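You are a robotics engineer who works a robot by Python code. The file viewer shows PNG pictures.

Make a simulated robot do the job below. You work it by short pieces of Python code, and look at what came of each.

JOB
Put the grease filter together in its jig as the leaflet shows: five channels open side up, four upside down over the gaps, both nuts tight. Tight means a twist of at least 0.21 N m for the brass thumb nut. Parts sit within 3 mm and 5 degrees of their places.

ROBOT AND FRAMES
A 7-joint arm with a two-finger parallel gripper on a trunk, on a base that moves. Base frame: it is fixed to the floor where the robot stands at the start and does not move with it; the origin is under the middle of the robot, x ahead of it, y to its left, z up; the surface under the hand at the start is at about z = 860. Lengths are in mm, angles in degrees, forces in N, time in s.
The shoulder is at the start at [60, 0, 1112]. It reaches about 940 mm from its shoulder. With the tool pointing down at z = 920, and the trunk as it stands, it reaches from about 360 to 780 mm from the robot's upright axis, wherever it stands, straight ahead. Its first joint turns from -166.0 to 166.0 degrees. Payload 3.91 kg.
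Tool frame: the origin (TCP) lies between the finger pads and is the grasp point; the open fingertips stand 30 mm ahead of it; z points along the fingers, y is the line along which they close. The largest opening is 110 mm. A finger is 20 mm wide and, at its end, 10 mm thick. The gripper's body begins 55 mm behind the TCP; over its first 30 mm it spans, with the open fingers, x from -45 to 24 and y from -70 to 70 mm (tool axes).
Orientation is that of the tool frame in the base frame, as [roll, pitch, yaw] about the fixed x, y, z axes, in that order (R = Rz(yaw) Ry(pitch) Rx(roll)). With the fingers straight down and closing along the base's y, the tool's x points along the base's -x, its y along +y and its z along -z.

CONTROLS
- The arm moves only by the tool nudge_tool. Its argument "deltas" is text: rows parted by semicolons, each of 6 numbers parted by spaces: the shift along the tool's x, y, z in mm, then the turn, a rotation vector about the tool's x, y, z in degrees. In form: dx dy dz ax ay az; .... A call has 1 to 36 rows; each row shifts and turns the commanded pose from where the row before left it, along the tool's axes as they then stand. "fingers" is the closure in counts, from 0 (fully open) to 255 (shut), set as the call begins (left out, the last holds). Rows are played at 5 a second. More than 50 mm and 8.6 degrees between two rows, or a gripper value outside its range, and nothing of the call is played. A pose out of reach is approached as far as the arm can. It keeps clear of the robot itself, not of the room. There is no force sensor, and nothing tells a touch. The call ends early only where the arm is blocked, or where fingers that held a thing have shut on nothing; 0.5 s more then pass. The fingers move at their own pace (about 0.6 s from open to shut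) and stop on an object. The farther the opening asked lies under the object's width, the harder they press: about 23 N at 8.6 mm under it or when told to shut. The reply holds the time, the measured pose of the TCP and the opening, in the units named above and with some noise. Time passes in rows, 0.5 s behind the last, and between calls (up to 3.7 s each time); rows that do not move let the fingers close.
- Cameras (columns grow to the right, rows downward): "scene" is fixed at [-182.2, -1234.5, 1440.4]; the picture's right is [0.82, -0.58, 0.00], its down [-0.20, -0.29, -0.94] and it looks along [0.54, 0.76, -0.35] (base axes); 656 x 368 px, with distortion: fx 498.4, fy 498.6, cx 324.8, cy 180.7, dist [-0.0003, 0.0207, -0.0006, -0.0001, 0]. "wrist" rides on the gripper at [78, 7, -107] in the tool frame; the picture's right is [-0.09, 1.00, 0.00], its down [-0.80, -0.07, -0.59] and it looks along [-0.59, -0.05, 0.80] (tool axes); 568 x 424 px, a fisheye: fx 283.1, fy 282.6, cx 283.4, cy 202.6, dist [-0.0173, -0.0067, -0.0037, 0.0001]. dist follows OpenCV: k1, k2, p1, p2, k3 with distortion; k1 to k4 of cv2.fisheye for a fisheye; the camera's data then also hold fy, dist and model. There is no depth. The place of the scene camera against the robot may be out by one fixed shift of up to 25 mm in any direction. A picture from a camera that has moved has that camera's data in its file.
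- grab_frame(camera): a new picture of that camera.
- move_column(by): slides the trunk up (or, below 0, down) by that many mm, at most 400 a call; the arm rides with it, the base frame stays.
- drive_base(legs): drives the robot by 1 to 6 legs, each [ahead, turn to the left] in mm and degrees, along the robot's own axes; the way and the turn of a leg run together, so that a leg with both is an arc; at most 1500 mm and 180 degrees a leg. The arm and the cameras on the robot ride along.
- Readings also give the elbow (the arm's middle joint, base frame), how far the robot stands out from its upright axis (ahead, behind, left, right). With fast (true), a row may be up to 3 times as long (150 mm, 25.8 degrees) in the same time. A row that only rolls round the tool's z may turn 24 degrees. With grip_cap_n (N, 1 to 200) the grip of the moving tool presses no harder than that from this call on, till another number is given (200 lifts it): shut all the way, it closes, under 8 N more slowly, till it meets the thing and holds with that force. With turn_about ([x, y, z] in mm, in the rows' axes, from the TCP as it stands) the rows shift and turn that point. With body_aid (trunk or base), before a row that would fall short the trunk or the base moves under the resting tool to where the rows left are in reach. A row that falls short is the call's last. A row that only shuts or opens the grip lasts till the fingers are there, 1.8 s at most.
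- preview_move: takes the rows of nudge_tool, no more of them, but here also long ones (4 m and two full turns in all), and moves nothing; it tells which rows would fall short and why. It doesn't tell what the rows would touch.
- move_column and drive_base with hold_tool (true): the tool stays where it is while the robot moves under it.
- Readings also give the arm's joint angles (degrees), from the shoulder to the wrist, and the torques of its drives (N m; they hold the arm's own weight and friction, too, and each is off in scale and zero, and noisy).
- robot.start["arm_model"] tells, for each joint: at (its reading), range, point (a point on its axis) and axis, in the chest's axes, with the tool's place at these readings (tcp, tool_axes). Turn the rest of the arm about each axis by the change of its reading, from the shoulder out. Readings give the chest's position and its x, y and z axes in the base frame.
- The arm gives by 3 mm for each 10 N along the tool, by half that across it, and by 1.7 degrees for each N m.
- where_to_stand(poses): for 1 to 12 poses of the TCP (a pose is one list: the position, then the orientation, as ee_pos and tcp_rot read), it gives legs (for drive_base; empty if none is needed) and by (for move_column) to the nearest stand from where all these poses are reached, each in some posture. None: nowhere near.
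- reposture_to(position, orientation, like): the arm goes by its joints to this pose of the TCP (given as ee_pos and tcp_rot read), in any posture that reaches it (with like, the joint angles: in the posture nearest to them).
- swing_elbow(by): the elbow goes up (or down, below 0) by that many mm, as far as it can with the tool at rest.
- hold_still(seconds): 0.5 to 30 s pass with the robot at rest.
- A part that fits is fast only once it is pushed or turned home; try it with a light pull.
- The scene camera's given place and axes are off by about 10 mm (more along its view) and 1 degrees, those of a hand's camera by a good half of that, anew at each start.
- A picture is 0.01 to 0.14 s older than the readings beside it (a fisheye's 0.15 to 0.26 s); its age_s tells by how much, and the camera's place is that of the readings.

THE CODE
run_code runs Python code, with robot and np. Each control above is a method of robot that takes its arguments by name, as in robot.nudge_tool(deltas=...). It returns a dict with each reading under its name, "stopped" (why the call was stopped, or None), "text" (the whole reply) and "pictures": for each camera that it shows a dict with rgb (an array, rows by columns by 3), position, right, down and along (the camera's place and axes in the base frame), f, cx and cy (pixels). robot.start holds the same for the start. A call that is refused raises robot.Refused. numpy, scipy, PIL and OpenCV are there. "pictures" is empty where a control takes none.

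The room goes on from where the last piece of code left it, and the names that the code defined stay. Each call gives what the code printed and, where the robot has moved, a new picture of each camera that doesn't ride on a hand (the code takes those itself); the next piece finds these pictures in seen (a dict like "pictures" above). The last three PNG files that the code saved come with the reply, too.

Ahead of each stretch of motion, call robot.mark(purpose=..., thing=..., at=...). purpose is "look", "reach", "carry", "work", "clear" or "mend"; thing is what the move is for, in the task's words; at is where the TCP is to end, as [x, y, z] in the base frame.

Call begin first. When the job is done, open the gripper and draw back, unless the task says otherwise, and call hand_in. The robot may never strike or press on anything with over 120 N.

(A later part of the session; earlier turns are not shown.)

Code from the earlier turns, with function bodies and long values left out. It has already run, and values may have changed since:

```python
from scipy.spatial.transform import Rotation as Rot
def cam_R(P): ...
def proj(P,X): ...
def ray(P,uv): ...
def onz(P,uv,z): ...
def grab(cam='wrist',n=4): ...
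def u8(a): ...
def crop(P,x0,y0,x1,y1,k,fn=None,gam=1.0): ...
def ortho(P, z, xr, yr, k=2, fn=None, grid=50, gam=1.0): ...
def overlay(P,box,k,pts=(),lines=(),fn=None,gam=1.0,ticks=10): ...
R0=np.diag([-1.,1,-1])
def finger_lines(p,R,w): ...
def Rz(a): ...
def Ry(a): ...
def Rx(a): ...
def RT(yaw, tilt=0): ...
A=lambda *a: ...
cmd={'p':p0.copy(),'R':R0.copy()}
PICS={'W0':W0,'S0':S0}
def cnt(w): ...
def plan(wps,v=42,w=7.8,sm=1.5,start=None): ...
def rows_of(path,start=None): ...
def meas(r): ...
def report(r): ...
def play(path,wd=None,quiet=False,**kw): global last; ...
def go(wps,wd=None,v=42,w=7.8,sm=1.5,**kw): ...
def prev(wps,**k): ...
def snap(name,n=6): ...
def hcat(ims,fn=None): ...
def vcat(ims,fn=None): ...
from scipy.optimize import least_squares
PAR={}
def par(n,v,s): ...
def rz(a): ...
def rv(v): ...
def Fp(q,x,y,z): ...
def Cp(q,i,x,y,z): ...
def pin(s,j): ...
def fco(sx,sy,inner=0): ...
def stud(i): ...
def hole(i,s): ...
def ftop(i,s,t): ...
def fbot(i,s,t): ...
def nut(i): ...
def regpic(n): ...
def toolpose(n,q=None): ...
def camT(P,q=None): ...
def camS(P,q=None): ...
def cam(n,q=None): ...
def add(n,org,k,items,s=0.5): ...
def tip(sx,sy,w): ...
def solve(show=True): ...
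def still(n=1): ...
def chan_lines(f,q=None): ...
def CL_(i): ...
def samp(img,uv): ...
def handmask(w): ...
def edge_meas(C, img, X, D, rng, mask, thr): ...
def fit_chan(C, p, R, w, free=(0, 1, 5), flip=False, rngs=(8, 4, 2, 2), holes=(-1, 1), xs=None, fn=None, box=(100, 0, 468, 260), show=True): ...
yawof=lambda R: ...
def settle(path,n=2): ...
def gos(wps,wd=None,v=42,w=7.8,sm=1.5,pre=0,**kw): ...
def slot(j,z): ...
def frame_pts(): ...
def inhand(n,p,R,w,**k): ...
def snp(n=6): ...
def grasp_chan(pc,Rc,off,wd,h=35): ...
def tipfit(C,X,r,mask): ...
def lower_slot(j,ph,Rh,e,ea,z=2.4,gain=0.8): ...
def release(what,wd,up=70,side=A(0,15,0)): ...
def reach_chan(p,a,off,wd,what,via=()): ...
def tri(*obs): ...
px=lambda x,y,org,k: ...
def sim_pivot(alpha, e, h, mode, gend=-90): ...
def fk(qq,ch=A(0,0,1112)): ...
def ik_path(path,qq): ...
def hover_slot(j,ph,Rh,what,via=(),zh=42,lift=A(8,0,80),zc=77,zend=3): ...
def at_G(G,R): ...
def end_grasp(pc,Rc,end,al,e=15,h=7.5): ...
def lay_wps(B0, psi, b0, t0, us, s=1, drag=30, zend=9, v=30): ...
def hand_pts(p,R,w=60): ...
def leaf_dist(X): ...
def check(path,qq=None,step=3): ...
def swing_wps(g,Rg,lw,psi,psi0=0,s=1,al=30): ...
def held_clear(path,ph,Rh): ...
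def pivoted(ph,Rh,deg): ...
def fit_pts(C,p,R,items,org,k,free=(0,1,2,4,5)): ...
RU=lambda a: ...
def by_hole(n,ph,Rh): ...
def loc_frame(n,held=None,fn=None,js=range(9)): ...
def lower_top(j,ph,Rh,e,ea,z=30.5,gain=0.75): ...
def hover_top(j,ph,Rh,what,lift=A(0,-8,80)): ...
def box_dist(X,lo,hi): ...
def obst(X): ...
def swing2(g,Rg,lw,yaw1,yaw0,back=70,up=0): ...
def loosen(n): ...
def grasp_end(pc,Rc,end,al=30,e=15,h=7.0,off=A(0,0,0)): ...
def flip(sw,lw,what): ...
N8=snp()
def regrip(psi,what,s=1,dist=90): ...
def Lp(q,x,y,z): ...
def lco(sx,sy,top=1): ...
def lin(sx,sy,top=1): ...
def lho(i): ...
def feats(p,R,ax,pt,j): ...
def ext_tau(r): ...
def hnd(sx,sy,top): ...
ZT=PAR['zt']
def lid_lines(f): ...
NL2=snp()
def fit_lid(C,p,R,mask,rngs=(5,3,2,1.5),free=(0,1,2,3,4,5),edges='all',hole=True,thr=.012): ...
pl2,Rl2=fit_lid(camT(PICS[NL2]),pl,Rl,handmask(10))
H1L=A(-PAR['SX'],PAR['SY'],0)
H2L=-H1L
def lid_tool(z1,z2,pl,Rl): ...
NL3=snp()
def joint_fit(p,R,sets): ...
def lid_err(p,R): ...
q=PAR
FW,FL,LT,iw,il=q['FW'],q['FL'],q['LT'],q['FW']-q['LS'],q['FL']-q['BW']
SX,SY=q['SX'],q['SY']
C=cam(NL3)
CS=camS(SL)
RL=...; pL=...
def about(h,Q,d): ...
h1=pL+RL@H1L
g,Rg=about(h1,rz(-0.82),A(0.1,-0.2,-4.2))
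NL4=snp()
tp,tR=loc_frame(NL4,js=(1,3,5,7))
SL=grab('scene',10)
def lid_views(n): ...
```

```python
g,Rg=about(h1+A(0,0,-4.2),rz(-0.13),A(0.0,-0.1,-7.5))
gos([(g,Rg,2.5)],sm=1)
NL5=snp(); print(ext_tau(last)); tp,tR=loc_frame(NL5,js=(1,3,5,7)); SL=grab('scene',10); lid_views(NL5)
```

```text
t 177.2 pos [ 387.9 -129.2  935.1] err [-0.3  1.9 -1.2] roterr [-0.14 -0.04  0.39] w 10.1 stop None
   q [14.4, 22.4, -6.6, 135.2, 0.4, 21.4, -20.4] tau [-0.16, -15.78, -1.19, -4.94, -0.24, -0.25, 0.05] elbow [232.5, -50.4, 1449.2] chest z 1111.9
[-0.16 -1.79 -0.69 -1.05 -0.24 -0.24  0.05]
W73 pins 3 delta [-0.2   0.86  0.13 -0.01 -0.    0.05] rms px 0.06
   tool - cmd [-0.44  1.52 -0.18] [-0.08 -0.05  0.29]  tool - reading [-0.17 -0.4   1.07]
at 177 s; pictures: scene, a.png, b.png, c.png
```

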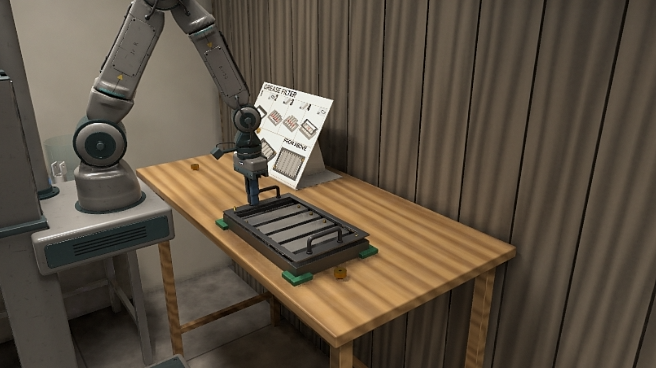

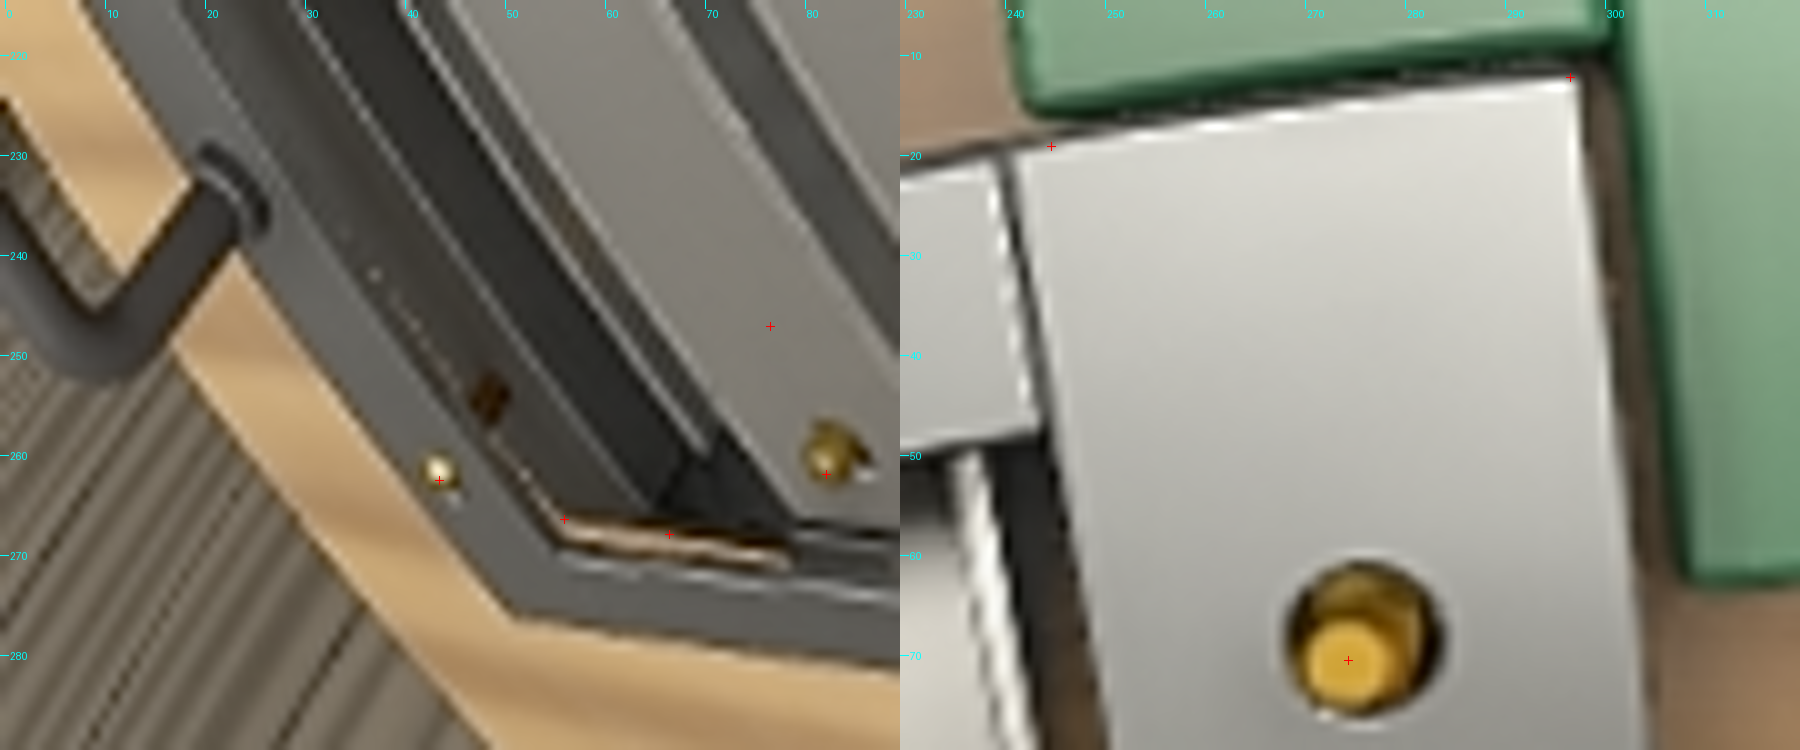

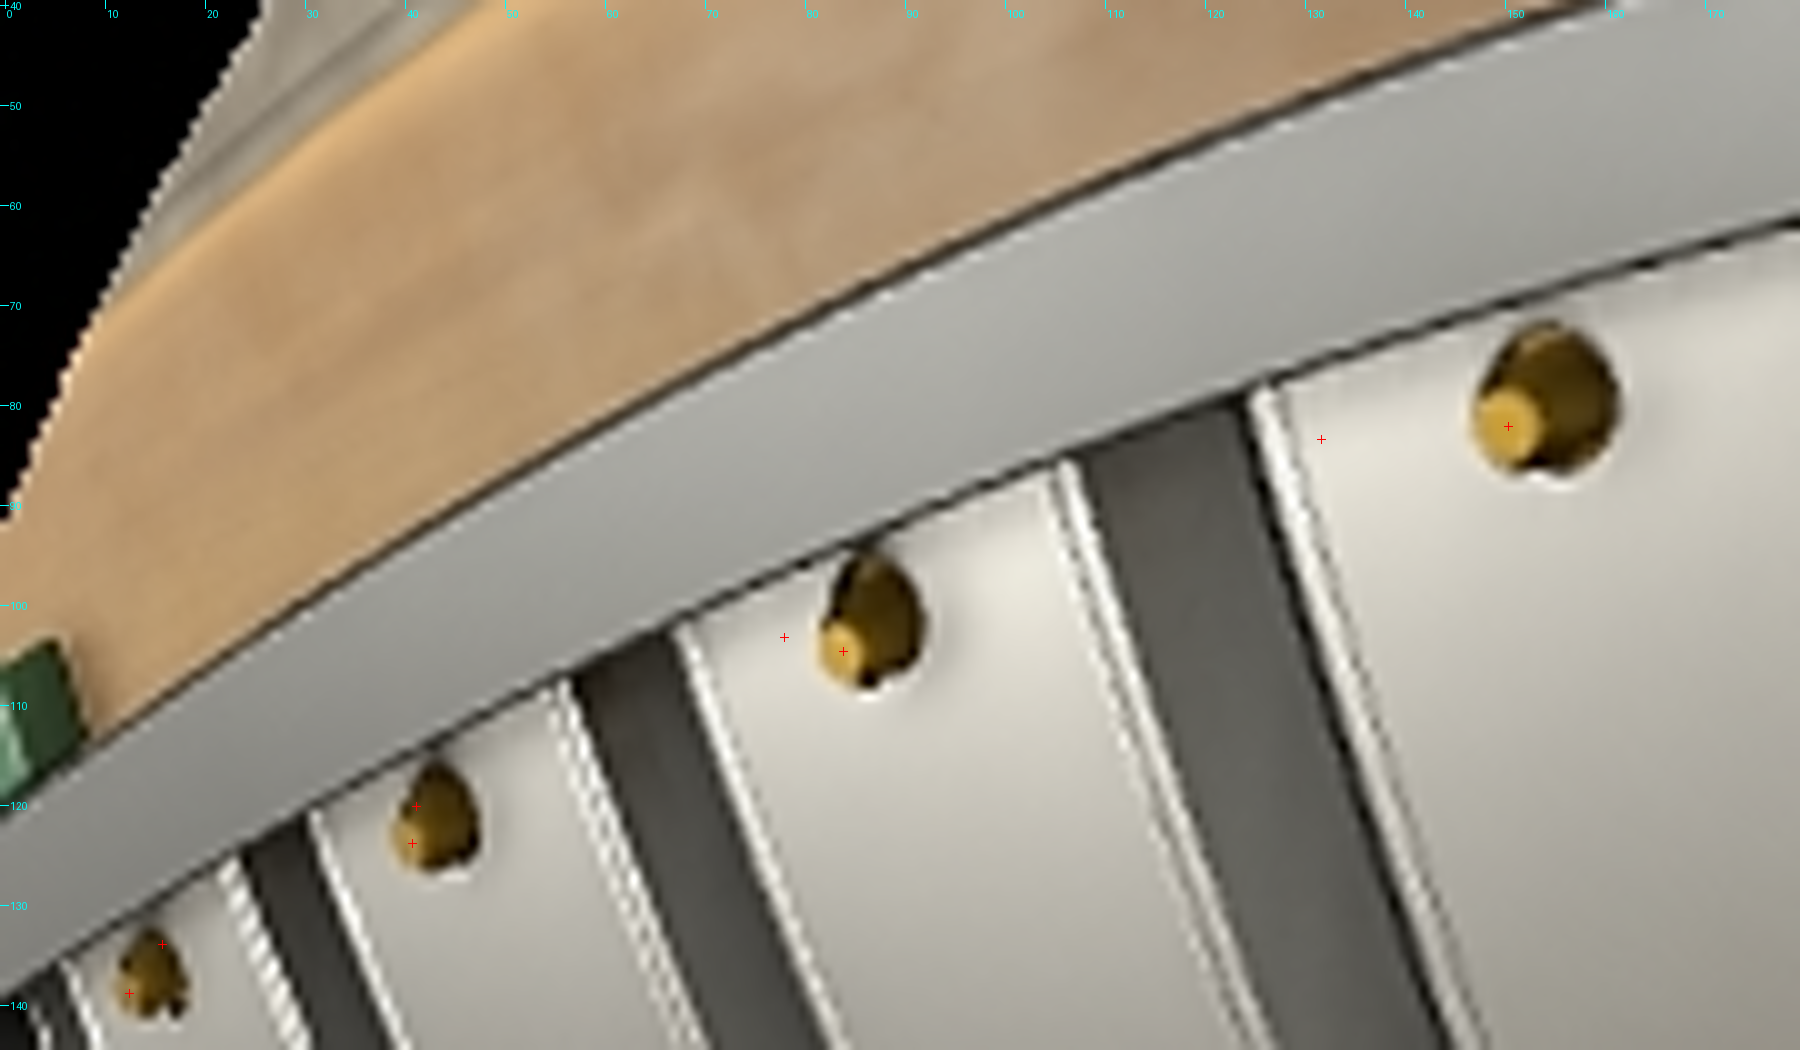

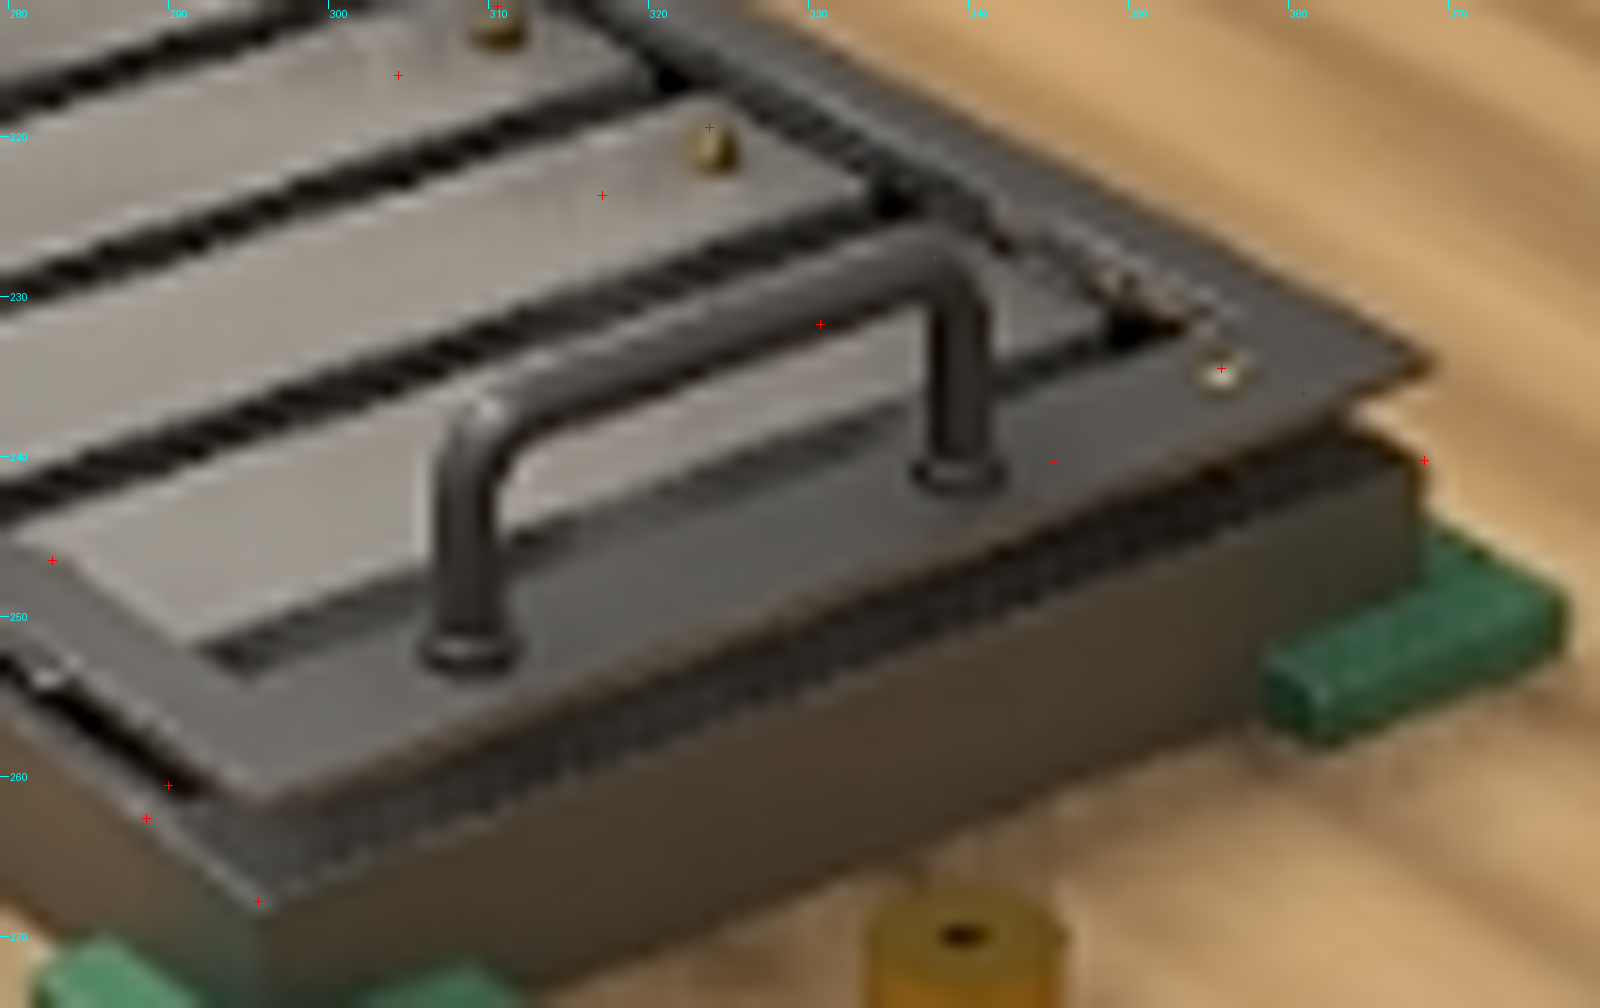

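```python
g,Rg=about(h1+A(0,0,-11.7),Rx(1.0)@Ry(0.3),A(0.0,-0.1,-7.3))
gos([(g,Rg,2.5)],sm=1)
NL6=snp(); print(ext_tau(last)); tp,tR=loc_frame(NL6,js=(1,3,5,7)); SL=grab('scene',10)
overlay(camS(SL),(205,170,385,295),8,fn='c.png',gam=.8)
hcat([overlay(cam('W33'),(375,80,445,160),10),overlay(cam(N8),(35,5,115,85),10,gam=.7)],'a.png')
hcat([overlay(cam('W41'),(60,125,130,195),10,gam=.7),overlay(camS(SL),(325,260,355,288),25,gam=.7)],'b.png')
```

```text
t 178.7 pos [ 387.4 -130.5  930.8] err [-1.   1.4  2.1] roterr [-0.34  0.15 -0.01] w 10.3 stop None
   q [15.6, 23.3, -5.7, 134.7, 1.1, 21.5, -21.2] tau [0.19, -12.6, -0.4, -2.48, -0.12, -0.12, -0.03] elbow [237.2, -52.7, 1445.8] chest z 1112.0
[ 0.19  1.63  0.07  1.35 -0.12 -0.12 -0.03]
W74 pins 2 delta [-0.23  0.75  1.43 -0.02  0.01  0.05] rms px 0.11
   tool - cmd [-0.81  1.68  2.9 ] [-0.24  0.06  0.11]  tool - reading [0.16 0.31 0.85]
at 179 s; pictures: scene, c.png, a.png, b.png
```

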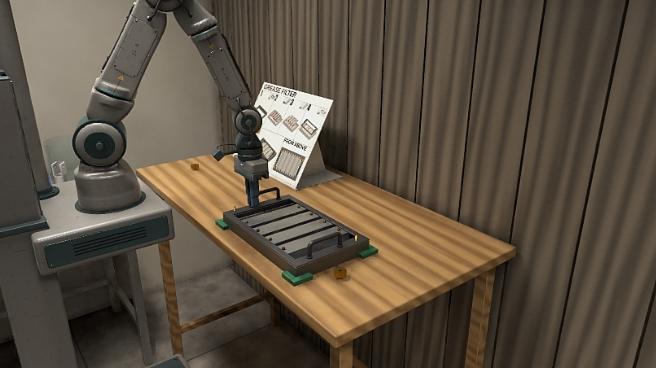

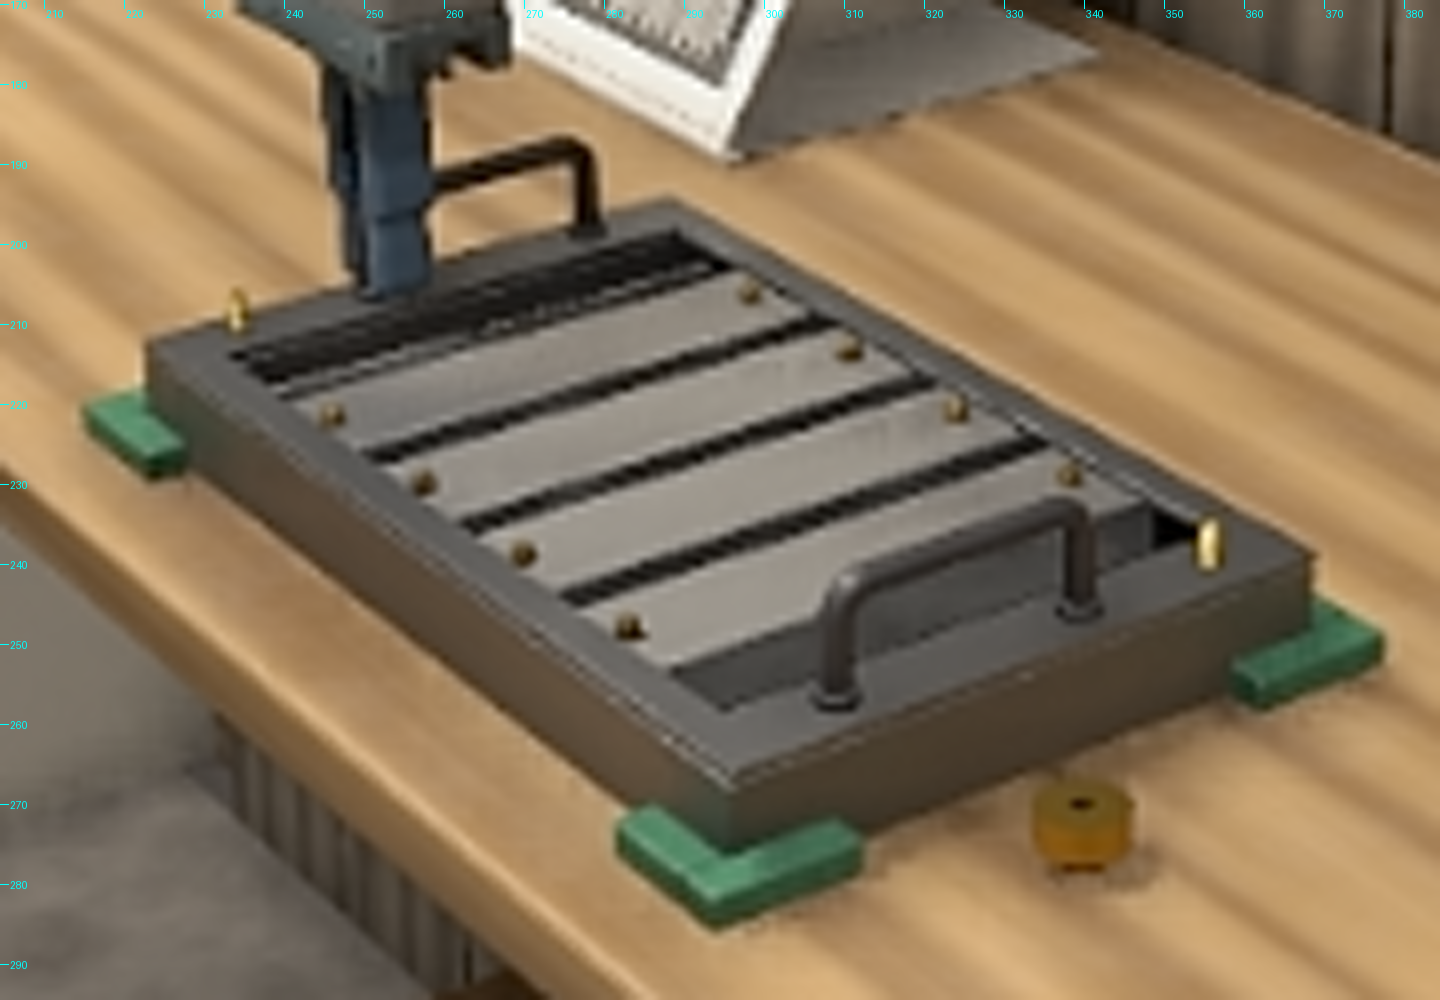

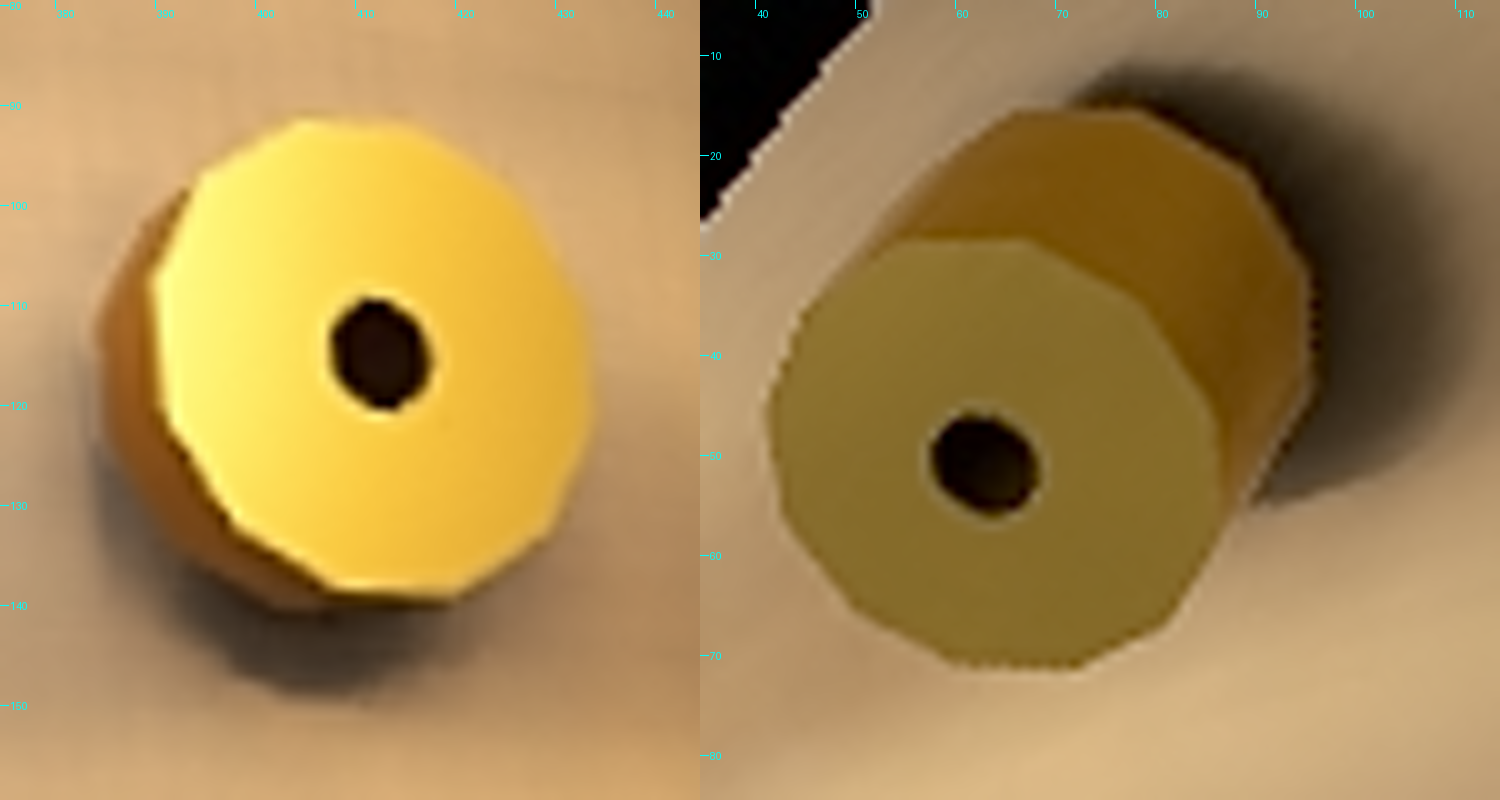

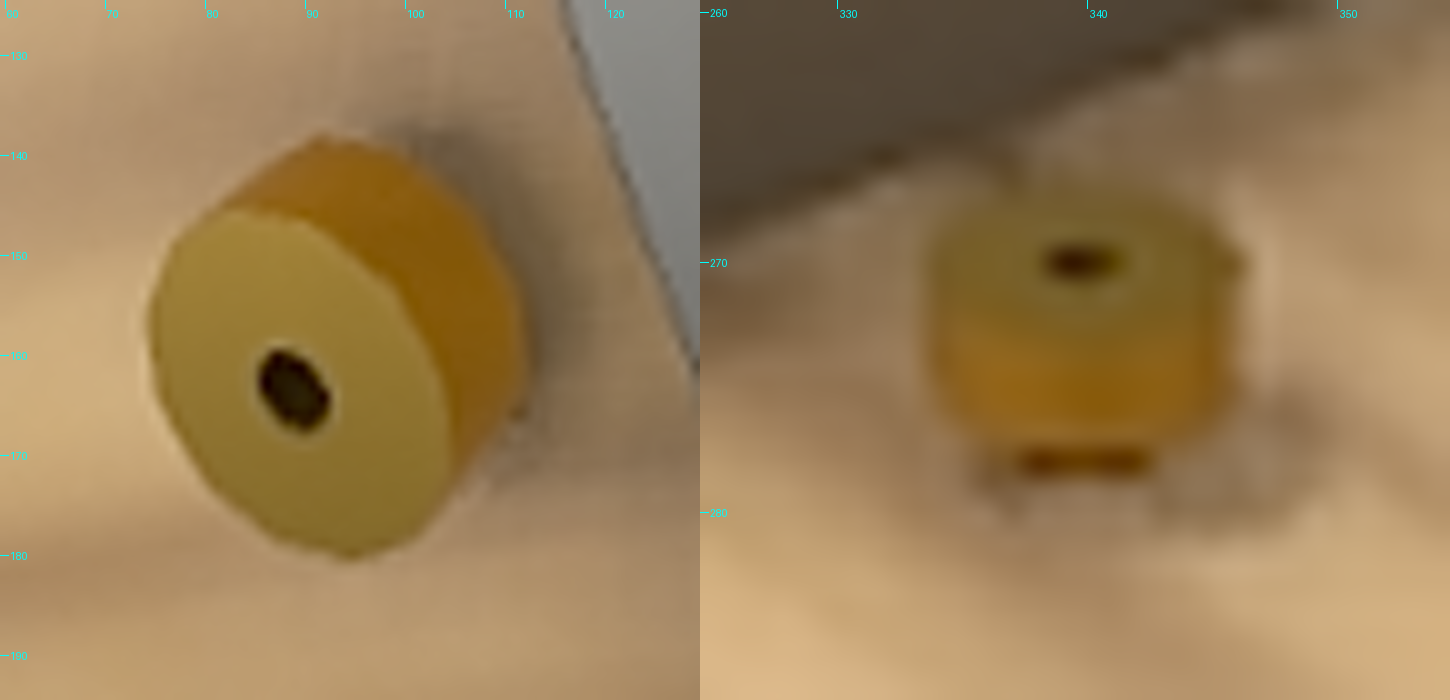

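```python
def fit_nut(C,X,a=None,r=13.0,mask=None,R=np.eye(3),fn=None):
    # centre from the dark bore, angle of a flat's normal from the outline of the top
    X=np.array(X,float); rgb=C['rgb']; t=np.linspace(0,2*np.pi,24,endpoint=False); U=np.c_[np.cos(t),np.sin(t),0*t]@R.T; T=np.c_[-np.sin(t),np.cos(t),0*t]@R.T; rb=3.0
    for rng in (7,4,2,1.5):
        m,n,ok=edge_meas(C,rgb[...,1],X+rb*U,(T,U),rng,None,8)
        so=least_squares(lambda v:np.r_[((proj(C,X+R@A(v[0],v[1],0)+(rb+v[2])*U[ok])-m[ok])*n[ok]).sum(1),v[2]],np.zeros(3),loss='soft_l1',f_scale=.4); X+=R@A(so.x[0],so.x[1],0)
    best=[]
    for aa in np.arange(0,30,.5):
        for rr in np.arange(11.6,13.6,.1):
            th=np.radians(aa+30*np.arange(12)); Nn=np.c_[np.cos(th),np.sin(th),0*th]@R.T; Tt=np.c_[-np.sin(th),np.cos(th),0*th]@R.T
            P=X+rr*Nn[:,None]+np.linspace(-3.3,3.3,9)[None,:,None]*Tt[:,None]; u0=proj(C,P-.25*Nn[:,None]); u1=proj(C,P+.25*Nn[:,None])
            d=np.sqrt(sum((samp(rgb[...,k],u0)-samp(rgb[...,k],u1))**2 for k in range(3)))
            if mask is not None: d=d*(samp(mask.astype(float),u0)<.01)
            best.append((d.mean(),aa,rr))
    b=max(best); print('nut',X,'bore r %.2f n %d'%(rb+so.x[2],ok.sum()),'flat normal',b[1],'apothem %.2f'%b[2])
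    if fn:
        u=proj(C,X).astype(int); th=np.radians(b[1]+15+30*np.arange(13)); overlay(C,(max(0,u[0]-70),max(0,u[1]-50),u[0]+70,u[1]+50),7,pts=[X],lines=[X+b[2]/np.cos(np.pi/12)*np.c_[np.cos(th),np.sin(th),0*th]@R.T],fn=fn)
    return X,b[1]
X2,a2=fit_nut(cam('W33'),nut(2)(PAR)); X1,a1=fit_nut(cam('W41'),nut(1)(PAR)); fit_nut(cam('W14'),nut(1)(PAR))
yaw=a2+30*round((60-a2)/30); g=nut(2)(PAR); g[2]=ZT+34.5; Rg=RT(yaw)
robot.mark(purpose='clear',thing='lid',at=(cmd['p']+A(0,10,60)).tolist())
play(still(2)+plan([(cmd['p']+A(0,0,42),cmd['R'],25),(cmd['p']+A(0,10,60),RT(0))]),wd=42)
n=snp(); overlay(cam(n),(0,0,568,280),3,fn='b.png',ticks=20); NLID=n
robot.mark(purpose='reach',thing='first thumb nut',at=g.tolist())
gos([(cmd['p']+A(0,70,0),RT(8)),(g+A(0,-35,62),Rg),(g+A(0,0,32),Rg,28)])
n=snp(); X,a=fit_nut(cam(n),nut(2)(PAR),fn='a.png')
```

```text
nut [414.82 345.13 875.59] bore r 3.15 n 24 flat normal 0.0 apothem 13.50
nut [ 393.97 -509.2   875.59] bore r 3.14 n 24 flat normal 8.0 apothem 13.50
nut [ 393.92 -508.14  875.59] bore r 3.13 n 24 flat normal 10.5 apothem 13.50
t 180.6 pos [ 387.2 -121.9  988. ] err [-1.2 -0.  -0.7] roterr [-0.3  0.  -0. ] w 42.4 stop None
   q [15.6, 14.5, -5.1, 133.5, 1.8, 31.9, -22.0] tau [0.35, -12.5, -0.13, -4.85, 0.03, 0.08, -0.04] elbow [187.4, -39.1, 1468.7] chest z 1111.9
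t 183.9 pos [414.9 344.3 923. ] err [ 0.1 -1.  -3. ] roterr [-0.53  0.08 -0.2 ] w 42.4 stop None
   q [-33.2, 38.3, 14.4, 106.8, -15.3, 37.2, -3.0] tau [0.41, -20.29, 1.31, -5.1, 0.03, -0.09, -0.03] elbow [275.6, 150.5, 1388.9] chest z 1111.9
nut [415.18 345.65 875.59] bore r 3.18 n 24 flat normal 1.5 apothem 13.50
at 184 s; pictures: scene, b.png, a.png
```

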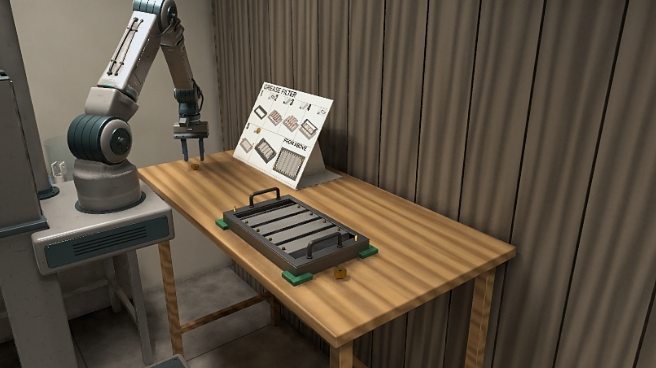

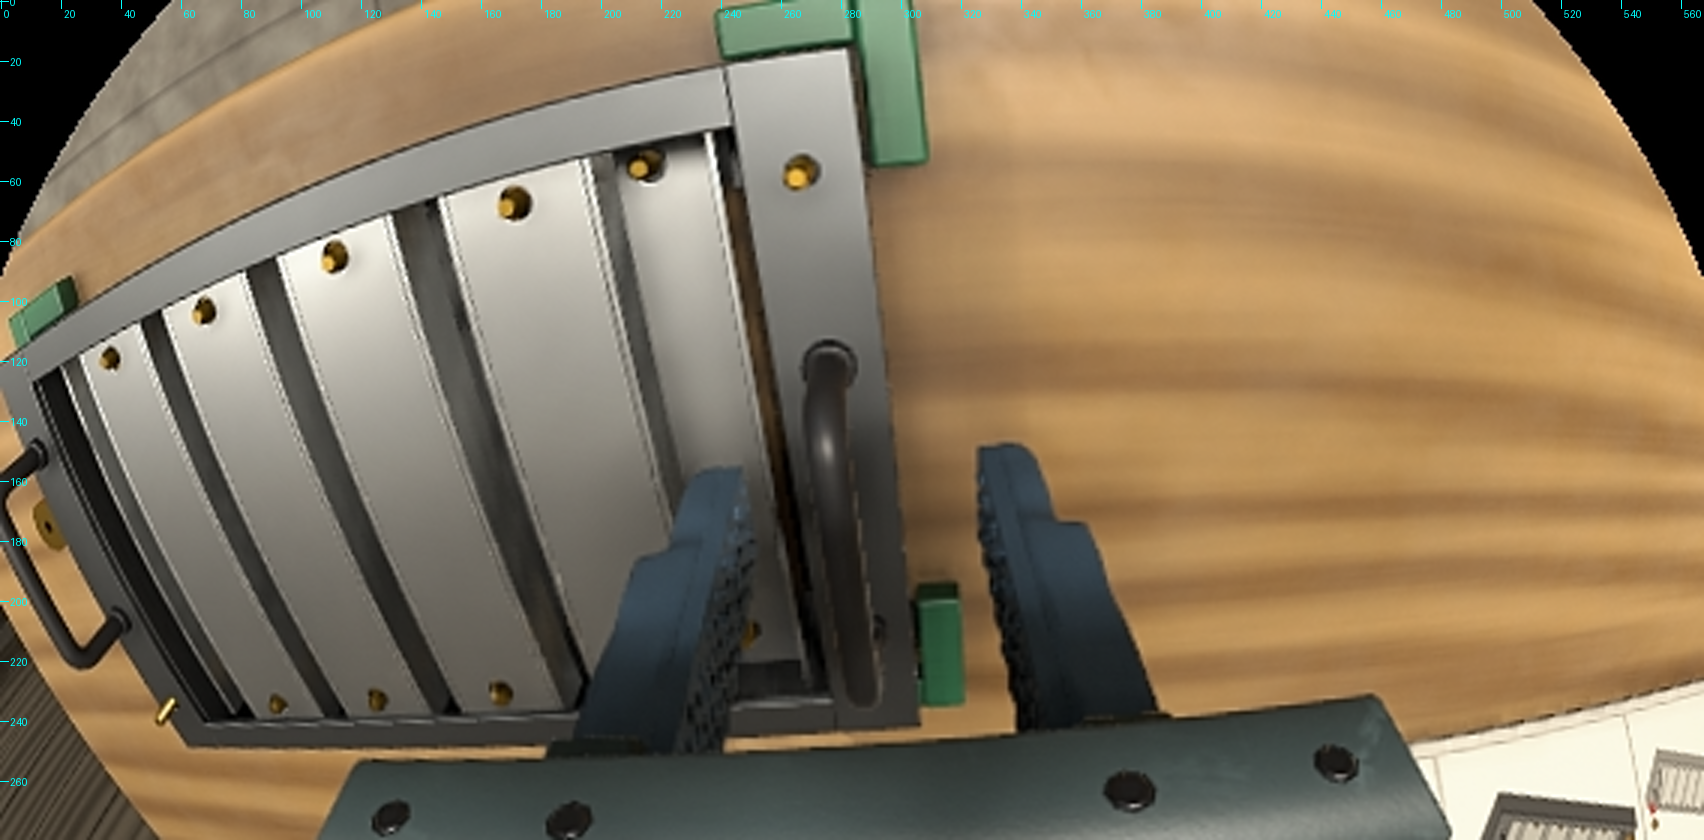

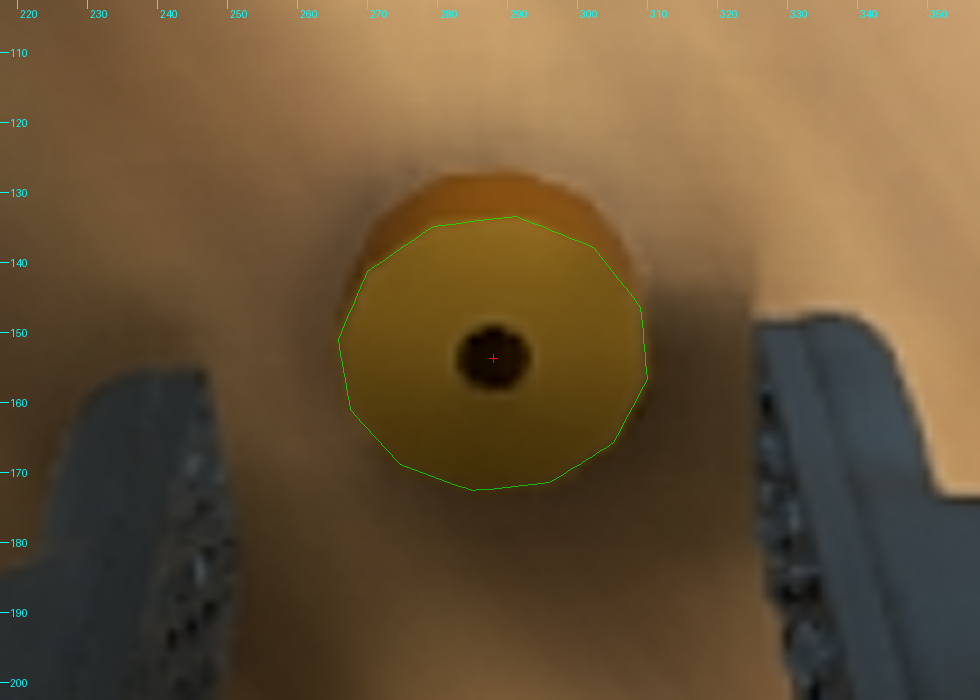

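```python
def grasp_nut(X,yaw,dz):
    g=A(X[0],X[1],ZT+34.5+dz); Rg=RT(yaw)
    gos([(g+A(0,0,12),Rg,20),(g,Rg,10)])
    n=snp(); Y,a=fit_nut(cam(n),X); tp,tR=toolpose(n); e=tR.T@(Y-tp); print('before',e); C=cam(n)
    hv=samp(C['rgb'][...,1],proj(C,[Y,Y+A(7,0,0)])); assert np.abs(e[:2]).max()<2.5 and hv[1]-hv[0]>20
    play(still(2),wd=0); n=snp(); Y,a=fit_nut(cam(n),Y,fn='a.png'); tp,tR=toolpose(n); e=tR.T@(Y-tp); print('in hand',e); return e
nh=grasp_nut(X,60.8,1.3)
```

```text
t 185.1 pos [416.8 345.7 894.3] err [ 1.6  0.1 -1. ] roterr [-0.36 -0.03 -0.4 ] w 42.4 stop None
   q [-34.1, 41.7, 13.2, 106.8, -16.6, 33.7, -2.5] tau [0.41, -20.86, 1.39, -4.56, -0.01, 0.0, 0.04] elbow [287.9, 161.6, 1369.4] chest z 1111.9
nut [415.91 347.38 875.59] bore r 3.16 n 24 flat normal 29.0 apothem 13.50
before [-1.33  0.78 18.43]
t 185.9 pos [416.8 346.  894.2] err [ 1.6  0.4 -1.1] roterr [-0.58 -0.02 -0.3 ] w 26.3 stop None
   q [-34.0, 41.8, 13.3, 106.7, -16.6, 33.8, -2.6] tau [-0.12, -20.3, 1.17, -5.17, 0.02, -0.06, 0.06] elbow [290.8, 163.5, 1370.8] chest z 1111.9
nut [416.76 346.28 875.59] bore r 3.22 n 24 flat normal 0.5 apothem 13.50
in hand [-1.05 -0.19 18.34]
at 186 s; pictures: scene, a.png
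```

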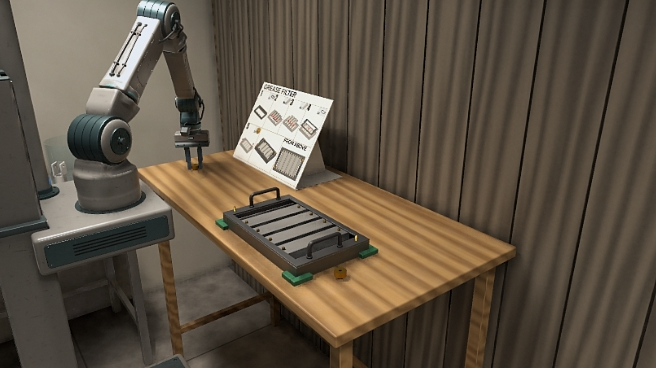

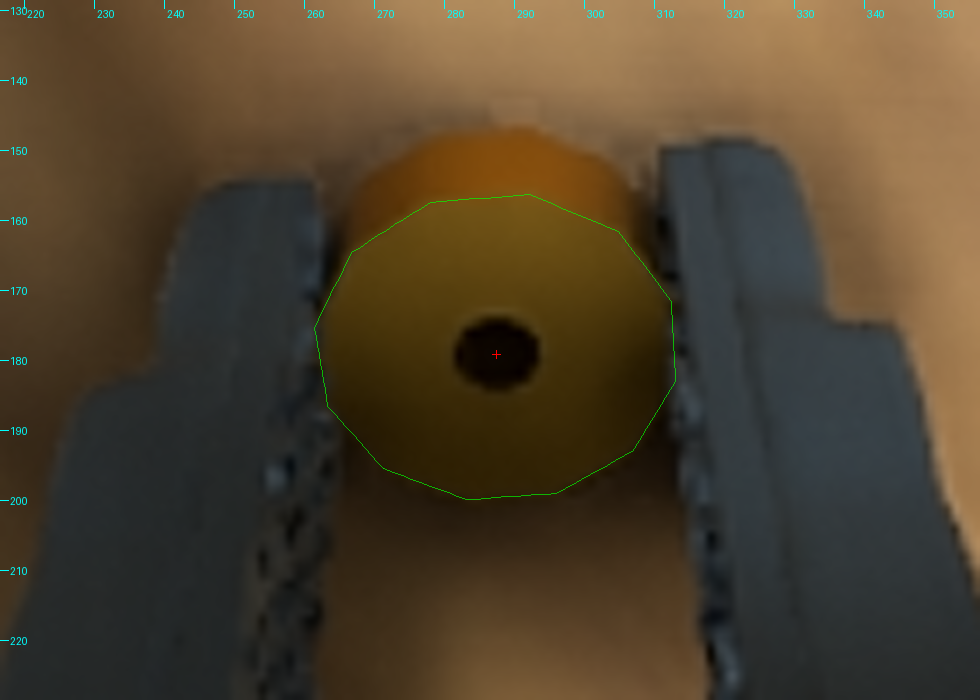

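```python
NHt=PAR['NH']
def nut_pose(Xs,zb,yaw,nh):
    Rg=RT(yaw); return A(Xs[0],Xs[1],ZT+zb+NHt)-Rg@nh,Rg
def wind_yaw(wf,target=-160,y0=130):
    y=y0
    for i in range(3):
        Q=ik_path(plan(wf(y)),last['joint angles']); y+=(Q[-1,6]-target)*0.9
    Q=ik_path(plan(wf(y)),last['joint angles']); print(y,np.round(Q[-1]),np.round(Q.max(0))); return y
Xs=stud(1)(PAR); SH=PAR['SH']
wf=lambda y:[(cmd['p']+A(0,-10,60),cmd['R'],30),(nut_pose(Xs,SH+50,y,nh)[0]+A(42,130,0),RT(y-18)),(nut_pose(Xs,SH+48,y,nh)[0]+A(5,12,0),RT(y)),(*nut_pose(Xs,SH+30,y,nh),18)]
yw=wind_yaw(wf); prev(wf(yw))
robot.mark(purpose='carry',thing='first thumb nut',at=nut_pose(Xs,SH,yw,nh)[0].tolist())
r=gos(wf(yw)); print(r["joints allow a turn about the tool's z of"])
n=snp(); overlay(cam(n),(0,0,568,280),3,pts=frame_pts(),fn='a.png',ticks=20,gam=.8)
```

```text
149.8403146422848 [  55.   14.   32.  142.  -16.   27. -160.    0.] [ 56.  40.  36. 142. -12.  39.  -3.   0.]
17 every row is in reach
t 189.9 pos [ 332.4 -131.8  972.9] err [-0.7  0.4 -0.6] roterr [-0.31  0.06 -0.24] w 26.3 stop None
   q [55.0, 13.7, 31.6, 142.2, -16.3, 26.9, -159.1] tau [-0.47, -9.91, 0.56, -4.54, -0.11, -0.12, 0.08] elbow [143.3, -86.5, 1475.8] chest z 1111.9
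[360.0, -60.0]
at 190 s; pictures: scene, a.png
```

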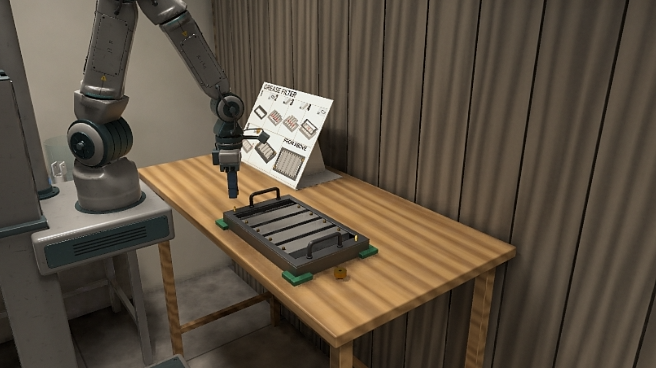

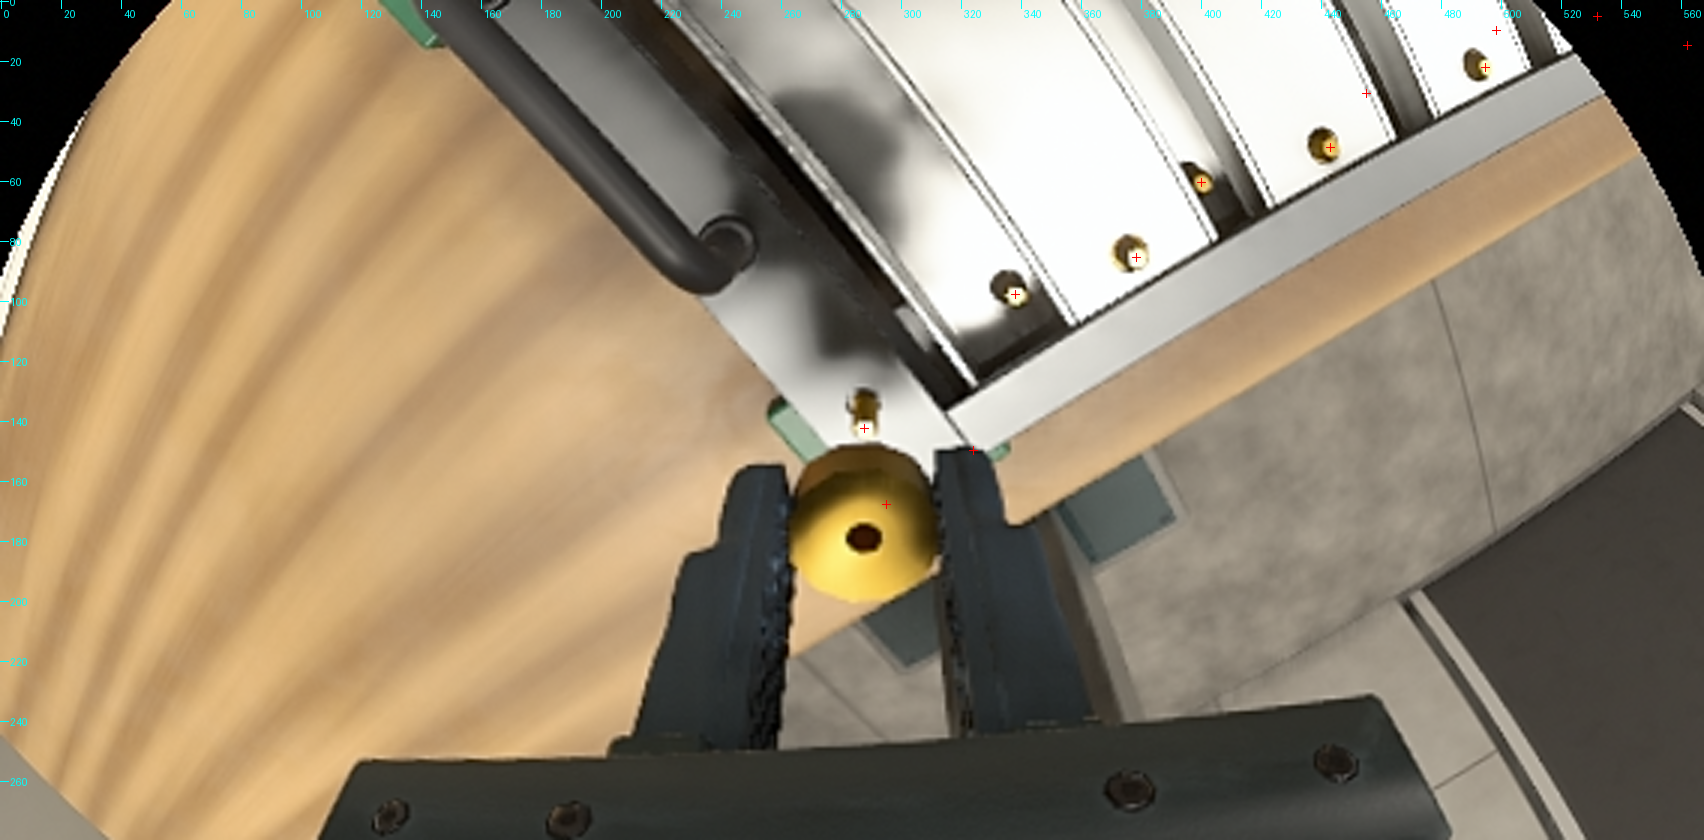

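```python
def tipfit2(C,X,r,mask):
    img=C['rgb'][...,1]*.6+C['rgb'][...,2]*.4; a=np.linspace(0,2*np.pi,24,endpoint=False); U=np.c_[np.cos(a),np.sin(a),0*a]; T=np.c_[-np.sin(a),np.cos(a),0*a]; X=X.copy()
    for rng in (2.5,1.5,1.2):
        m,n,ok=edge_meas(C,img,X+r*U,(T,-U),rng,mask,8)
        if ok.sum()<12: return None
        so=least_squares(lambda v:np.r_[((proj(C,X+A(v[0],v[1],0)+(r+v[2])*U[ok])-m[ok])*n[ok]).sum(1),v[2]*8],np.zeros(3),loss='cauchy',f_scale=.4); X[:2]+=so.x[:2]
    return proj(C,X) if np.median(np.abs(so.fun))<.35 else None
def loc_tips(n,feats_):
    C=cam(n); mask=handmask(PICS[n]['w']); got=[(f,tipfit2(C,f(PAR),2.25,mask)) for f in feats_]; got=[g for g in got if g[1] is not None]
    X=np.array([f(PAR) for f,u in got]); uv=np.array([u for f,u in got]); keys=[n+'_'+k for k in ('tx','ty','tz','rx','ry','rz')]
    def res(v):
        q=dict(PAR); q.update(zip(keys,v)); return np.r_[((proj(cam(n,q),X)-uv)/.3).ravel(),v/A(1.2,1.2,.8,.1,.1,.15)]
    so=least_squares(res,np.zeros(6),loss='soft_l1'); PAR.update(zip(keys,so.x)); tp,tR=toolpose(n)
    print(n,'tips',len(got),'rms %.2f'%(.3*np.sqrt((so.fun[:-6]**2).mean())),'tool - cmd',tp-PICS[n]['cp']); return tp,tR
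def nut_err(n,nh,Xs,feats_):
    tp,tR=loc_tips(n,feats_); e=tp+tR@(nh+A(0,0,NHt))-Xs; print('nut bottom - stud tip',e); return e
nh2,_=fit_nut(camT(PICS[n]),nh,R=R0)
F1=[pin(-1,j) for j in (0,1,2,3,5)]
e=nut_err(n,nh2,Xs,F1+[stud(1)]); assert np.abs(e[:2]).max()<2.5
g=cmd['p']-A(.75*e[0],.75*e[1],e[2]-2.5)
gos([(g+A(0,0,8),cmd['R'],14),(g,cmd['R'],6)])
n=snp(); e=nut_err(n,nh2,Xs,[pin(-1,j) for j in (0,1,3,5)]); print(ext_tau(last))
overlay(cam(n),(180,0,568,240),4,pts=frame_pts(),fn='a.png',ticks=20,gam=.8)
```

```text
nut [-0.96 -0.14 18.34] bore r 3.19 n 24 flat normal 0.0 apothem 13.50
W79 tips 6 rms 0.17 tool - cmd [-0.25  0.71 -0.75]
nut bottom - stud tip [-0.19  0.54 29.25]
t 191.5 pos [ 333.1 -132.3  947.1] err [-0.1  0.3  0.4] roterr [-0.31  0.06 -0.24] w 26.3 stop None
   q [50.5, 18.4, 27.1, 142.8, -22.7, 22.3, -153.1] tau [-0.3, -11.19, 0.87, -3.58, -0.05, -0.11, 0.03] elbow [168.7, -106.5, 1461.2] chest z 1111.9
W80 tips 4 rms 0.11 tool - cmd [ 0.53  0.43 -0.76]
nut bottom - stud tip [ 0.71 -0.15  2.49]
[-0.3  -0.01 -0.17 -0.08 -0.05  0.03  0.03]
at 192 s; pictures: scene, a.png
```

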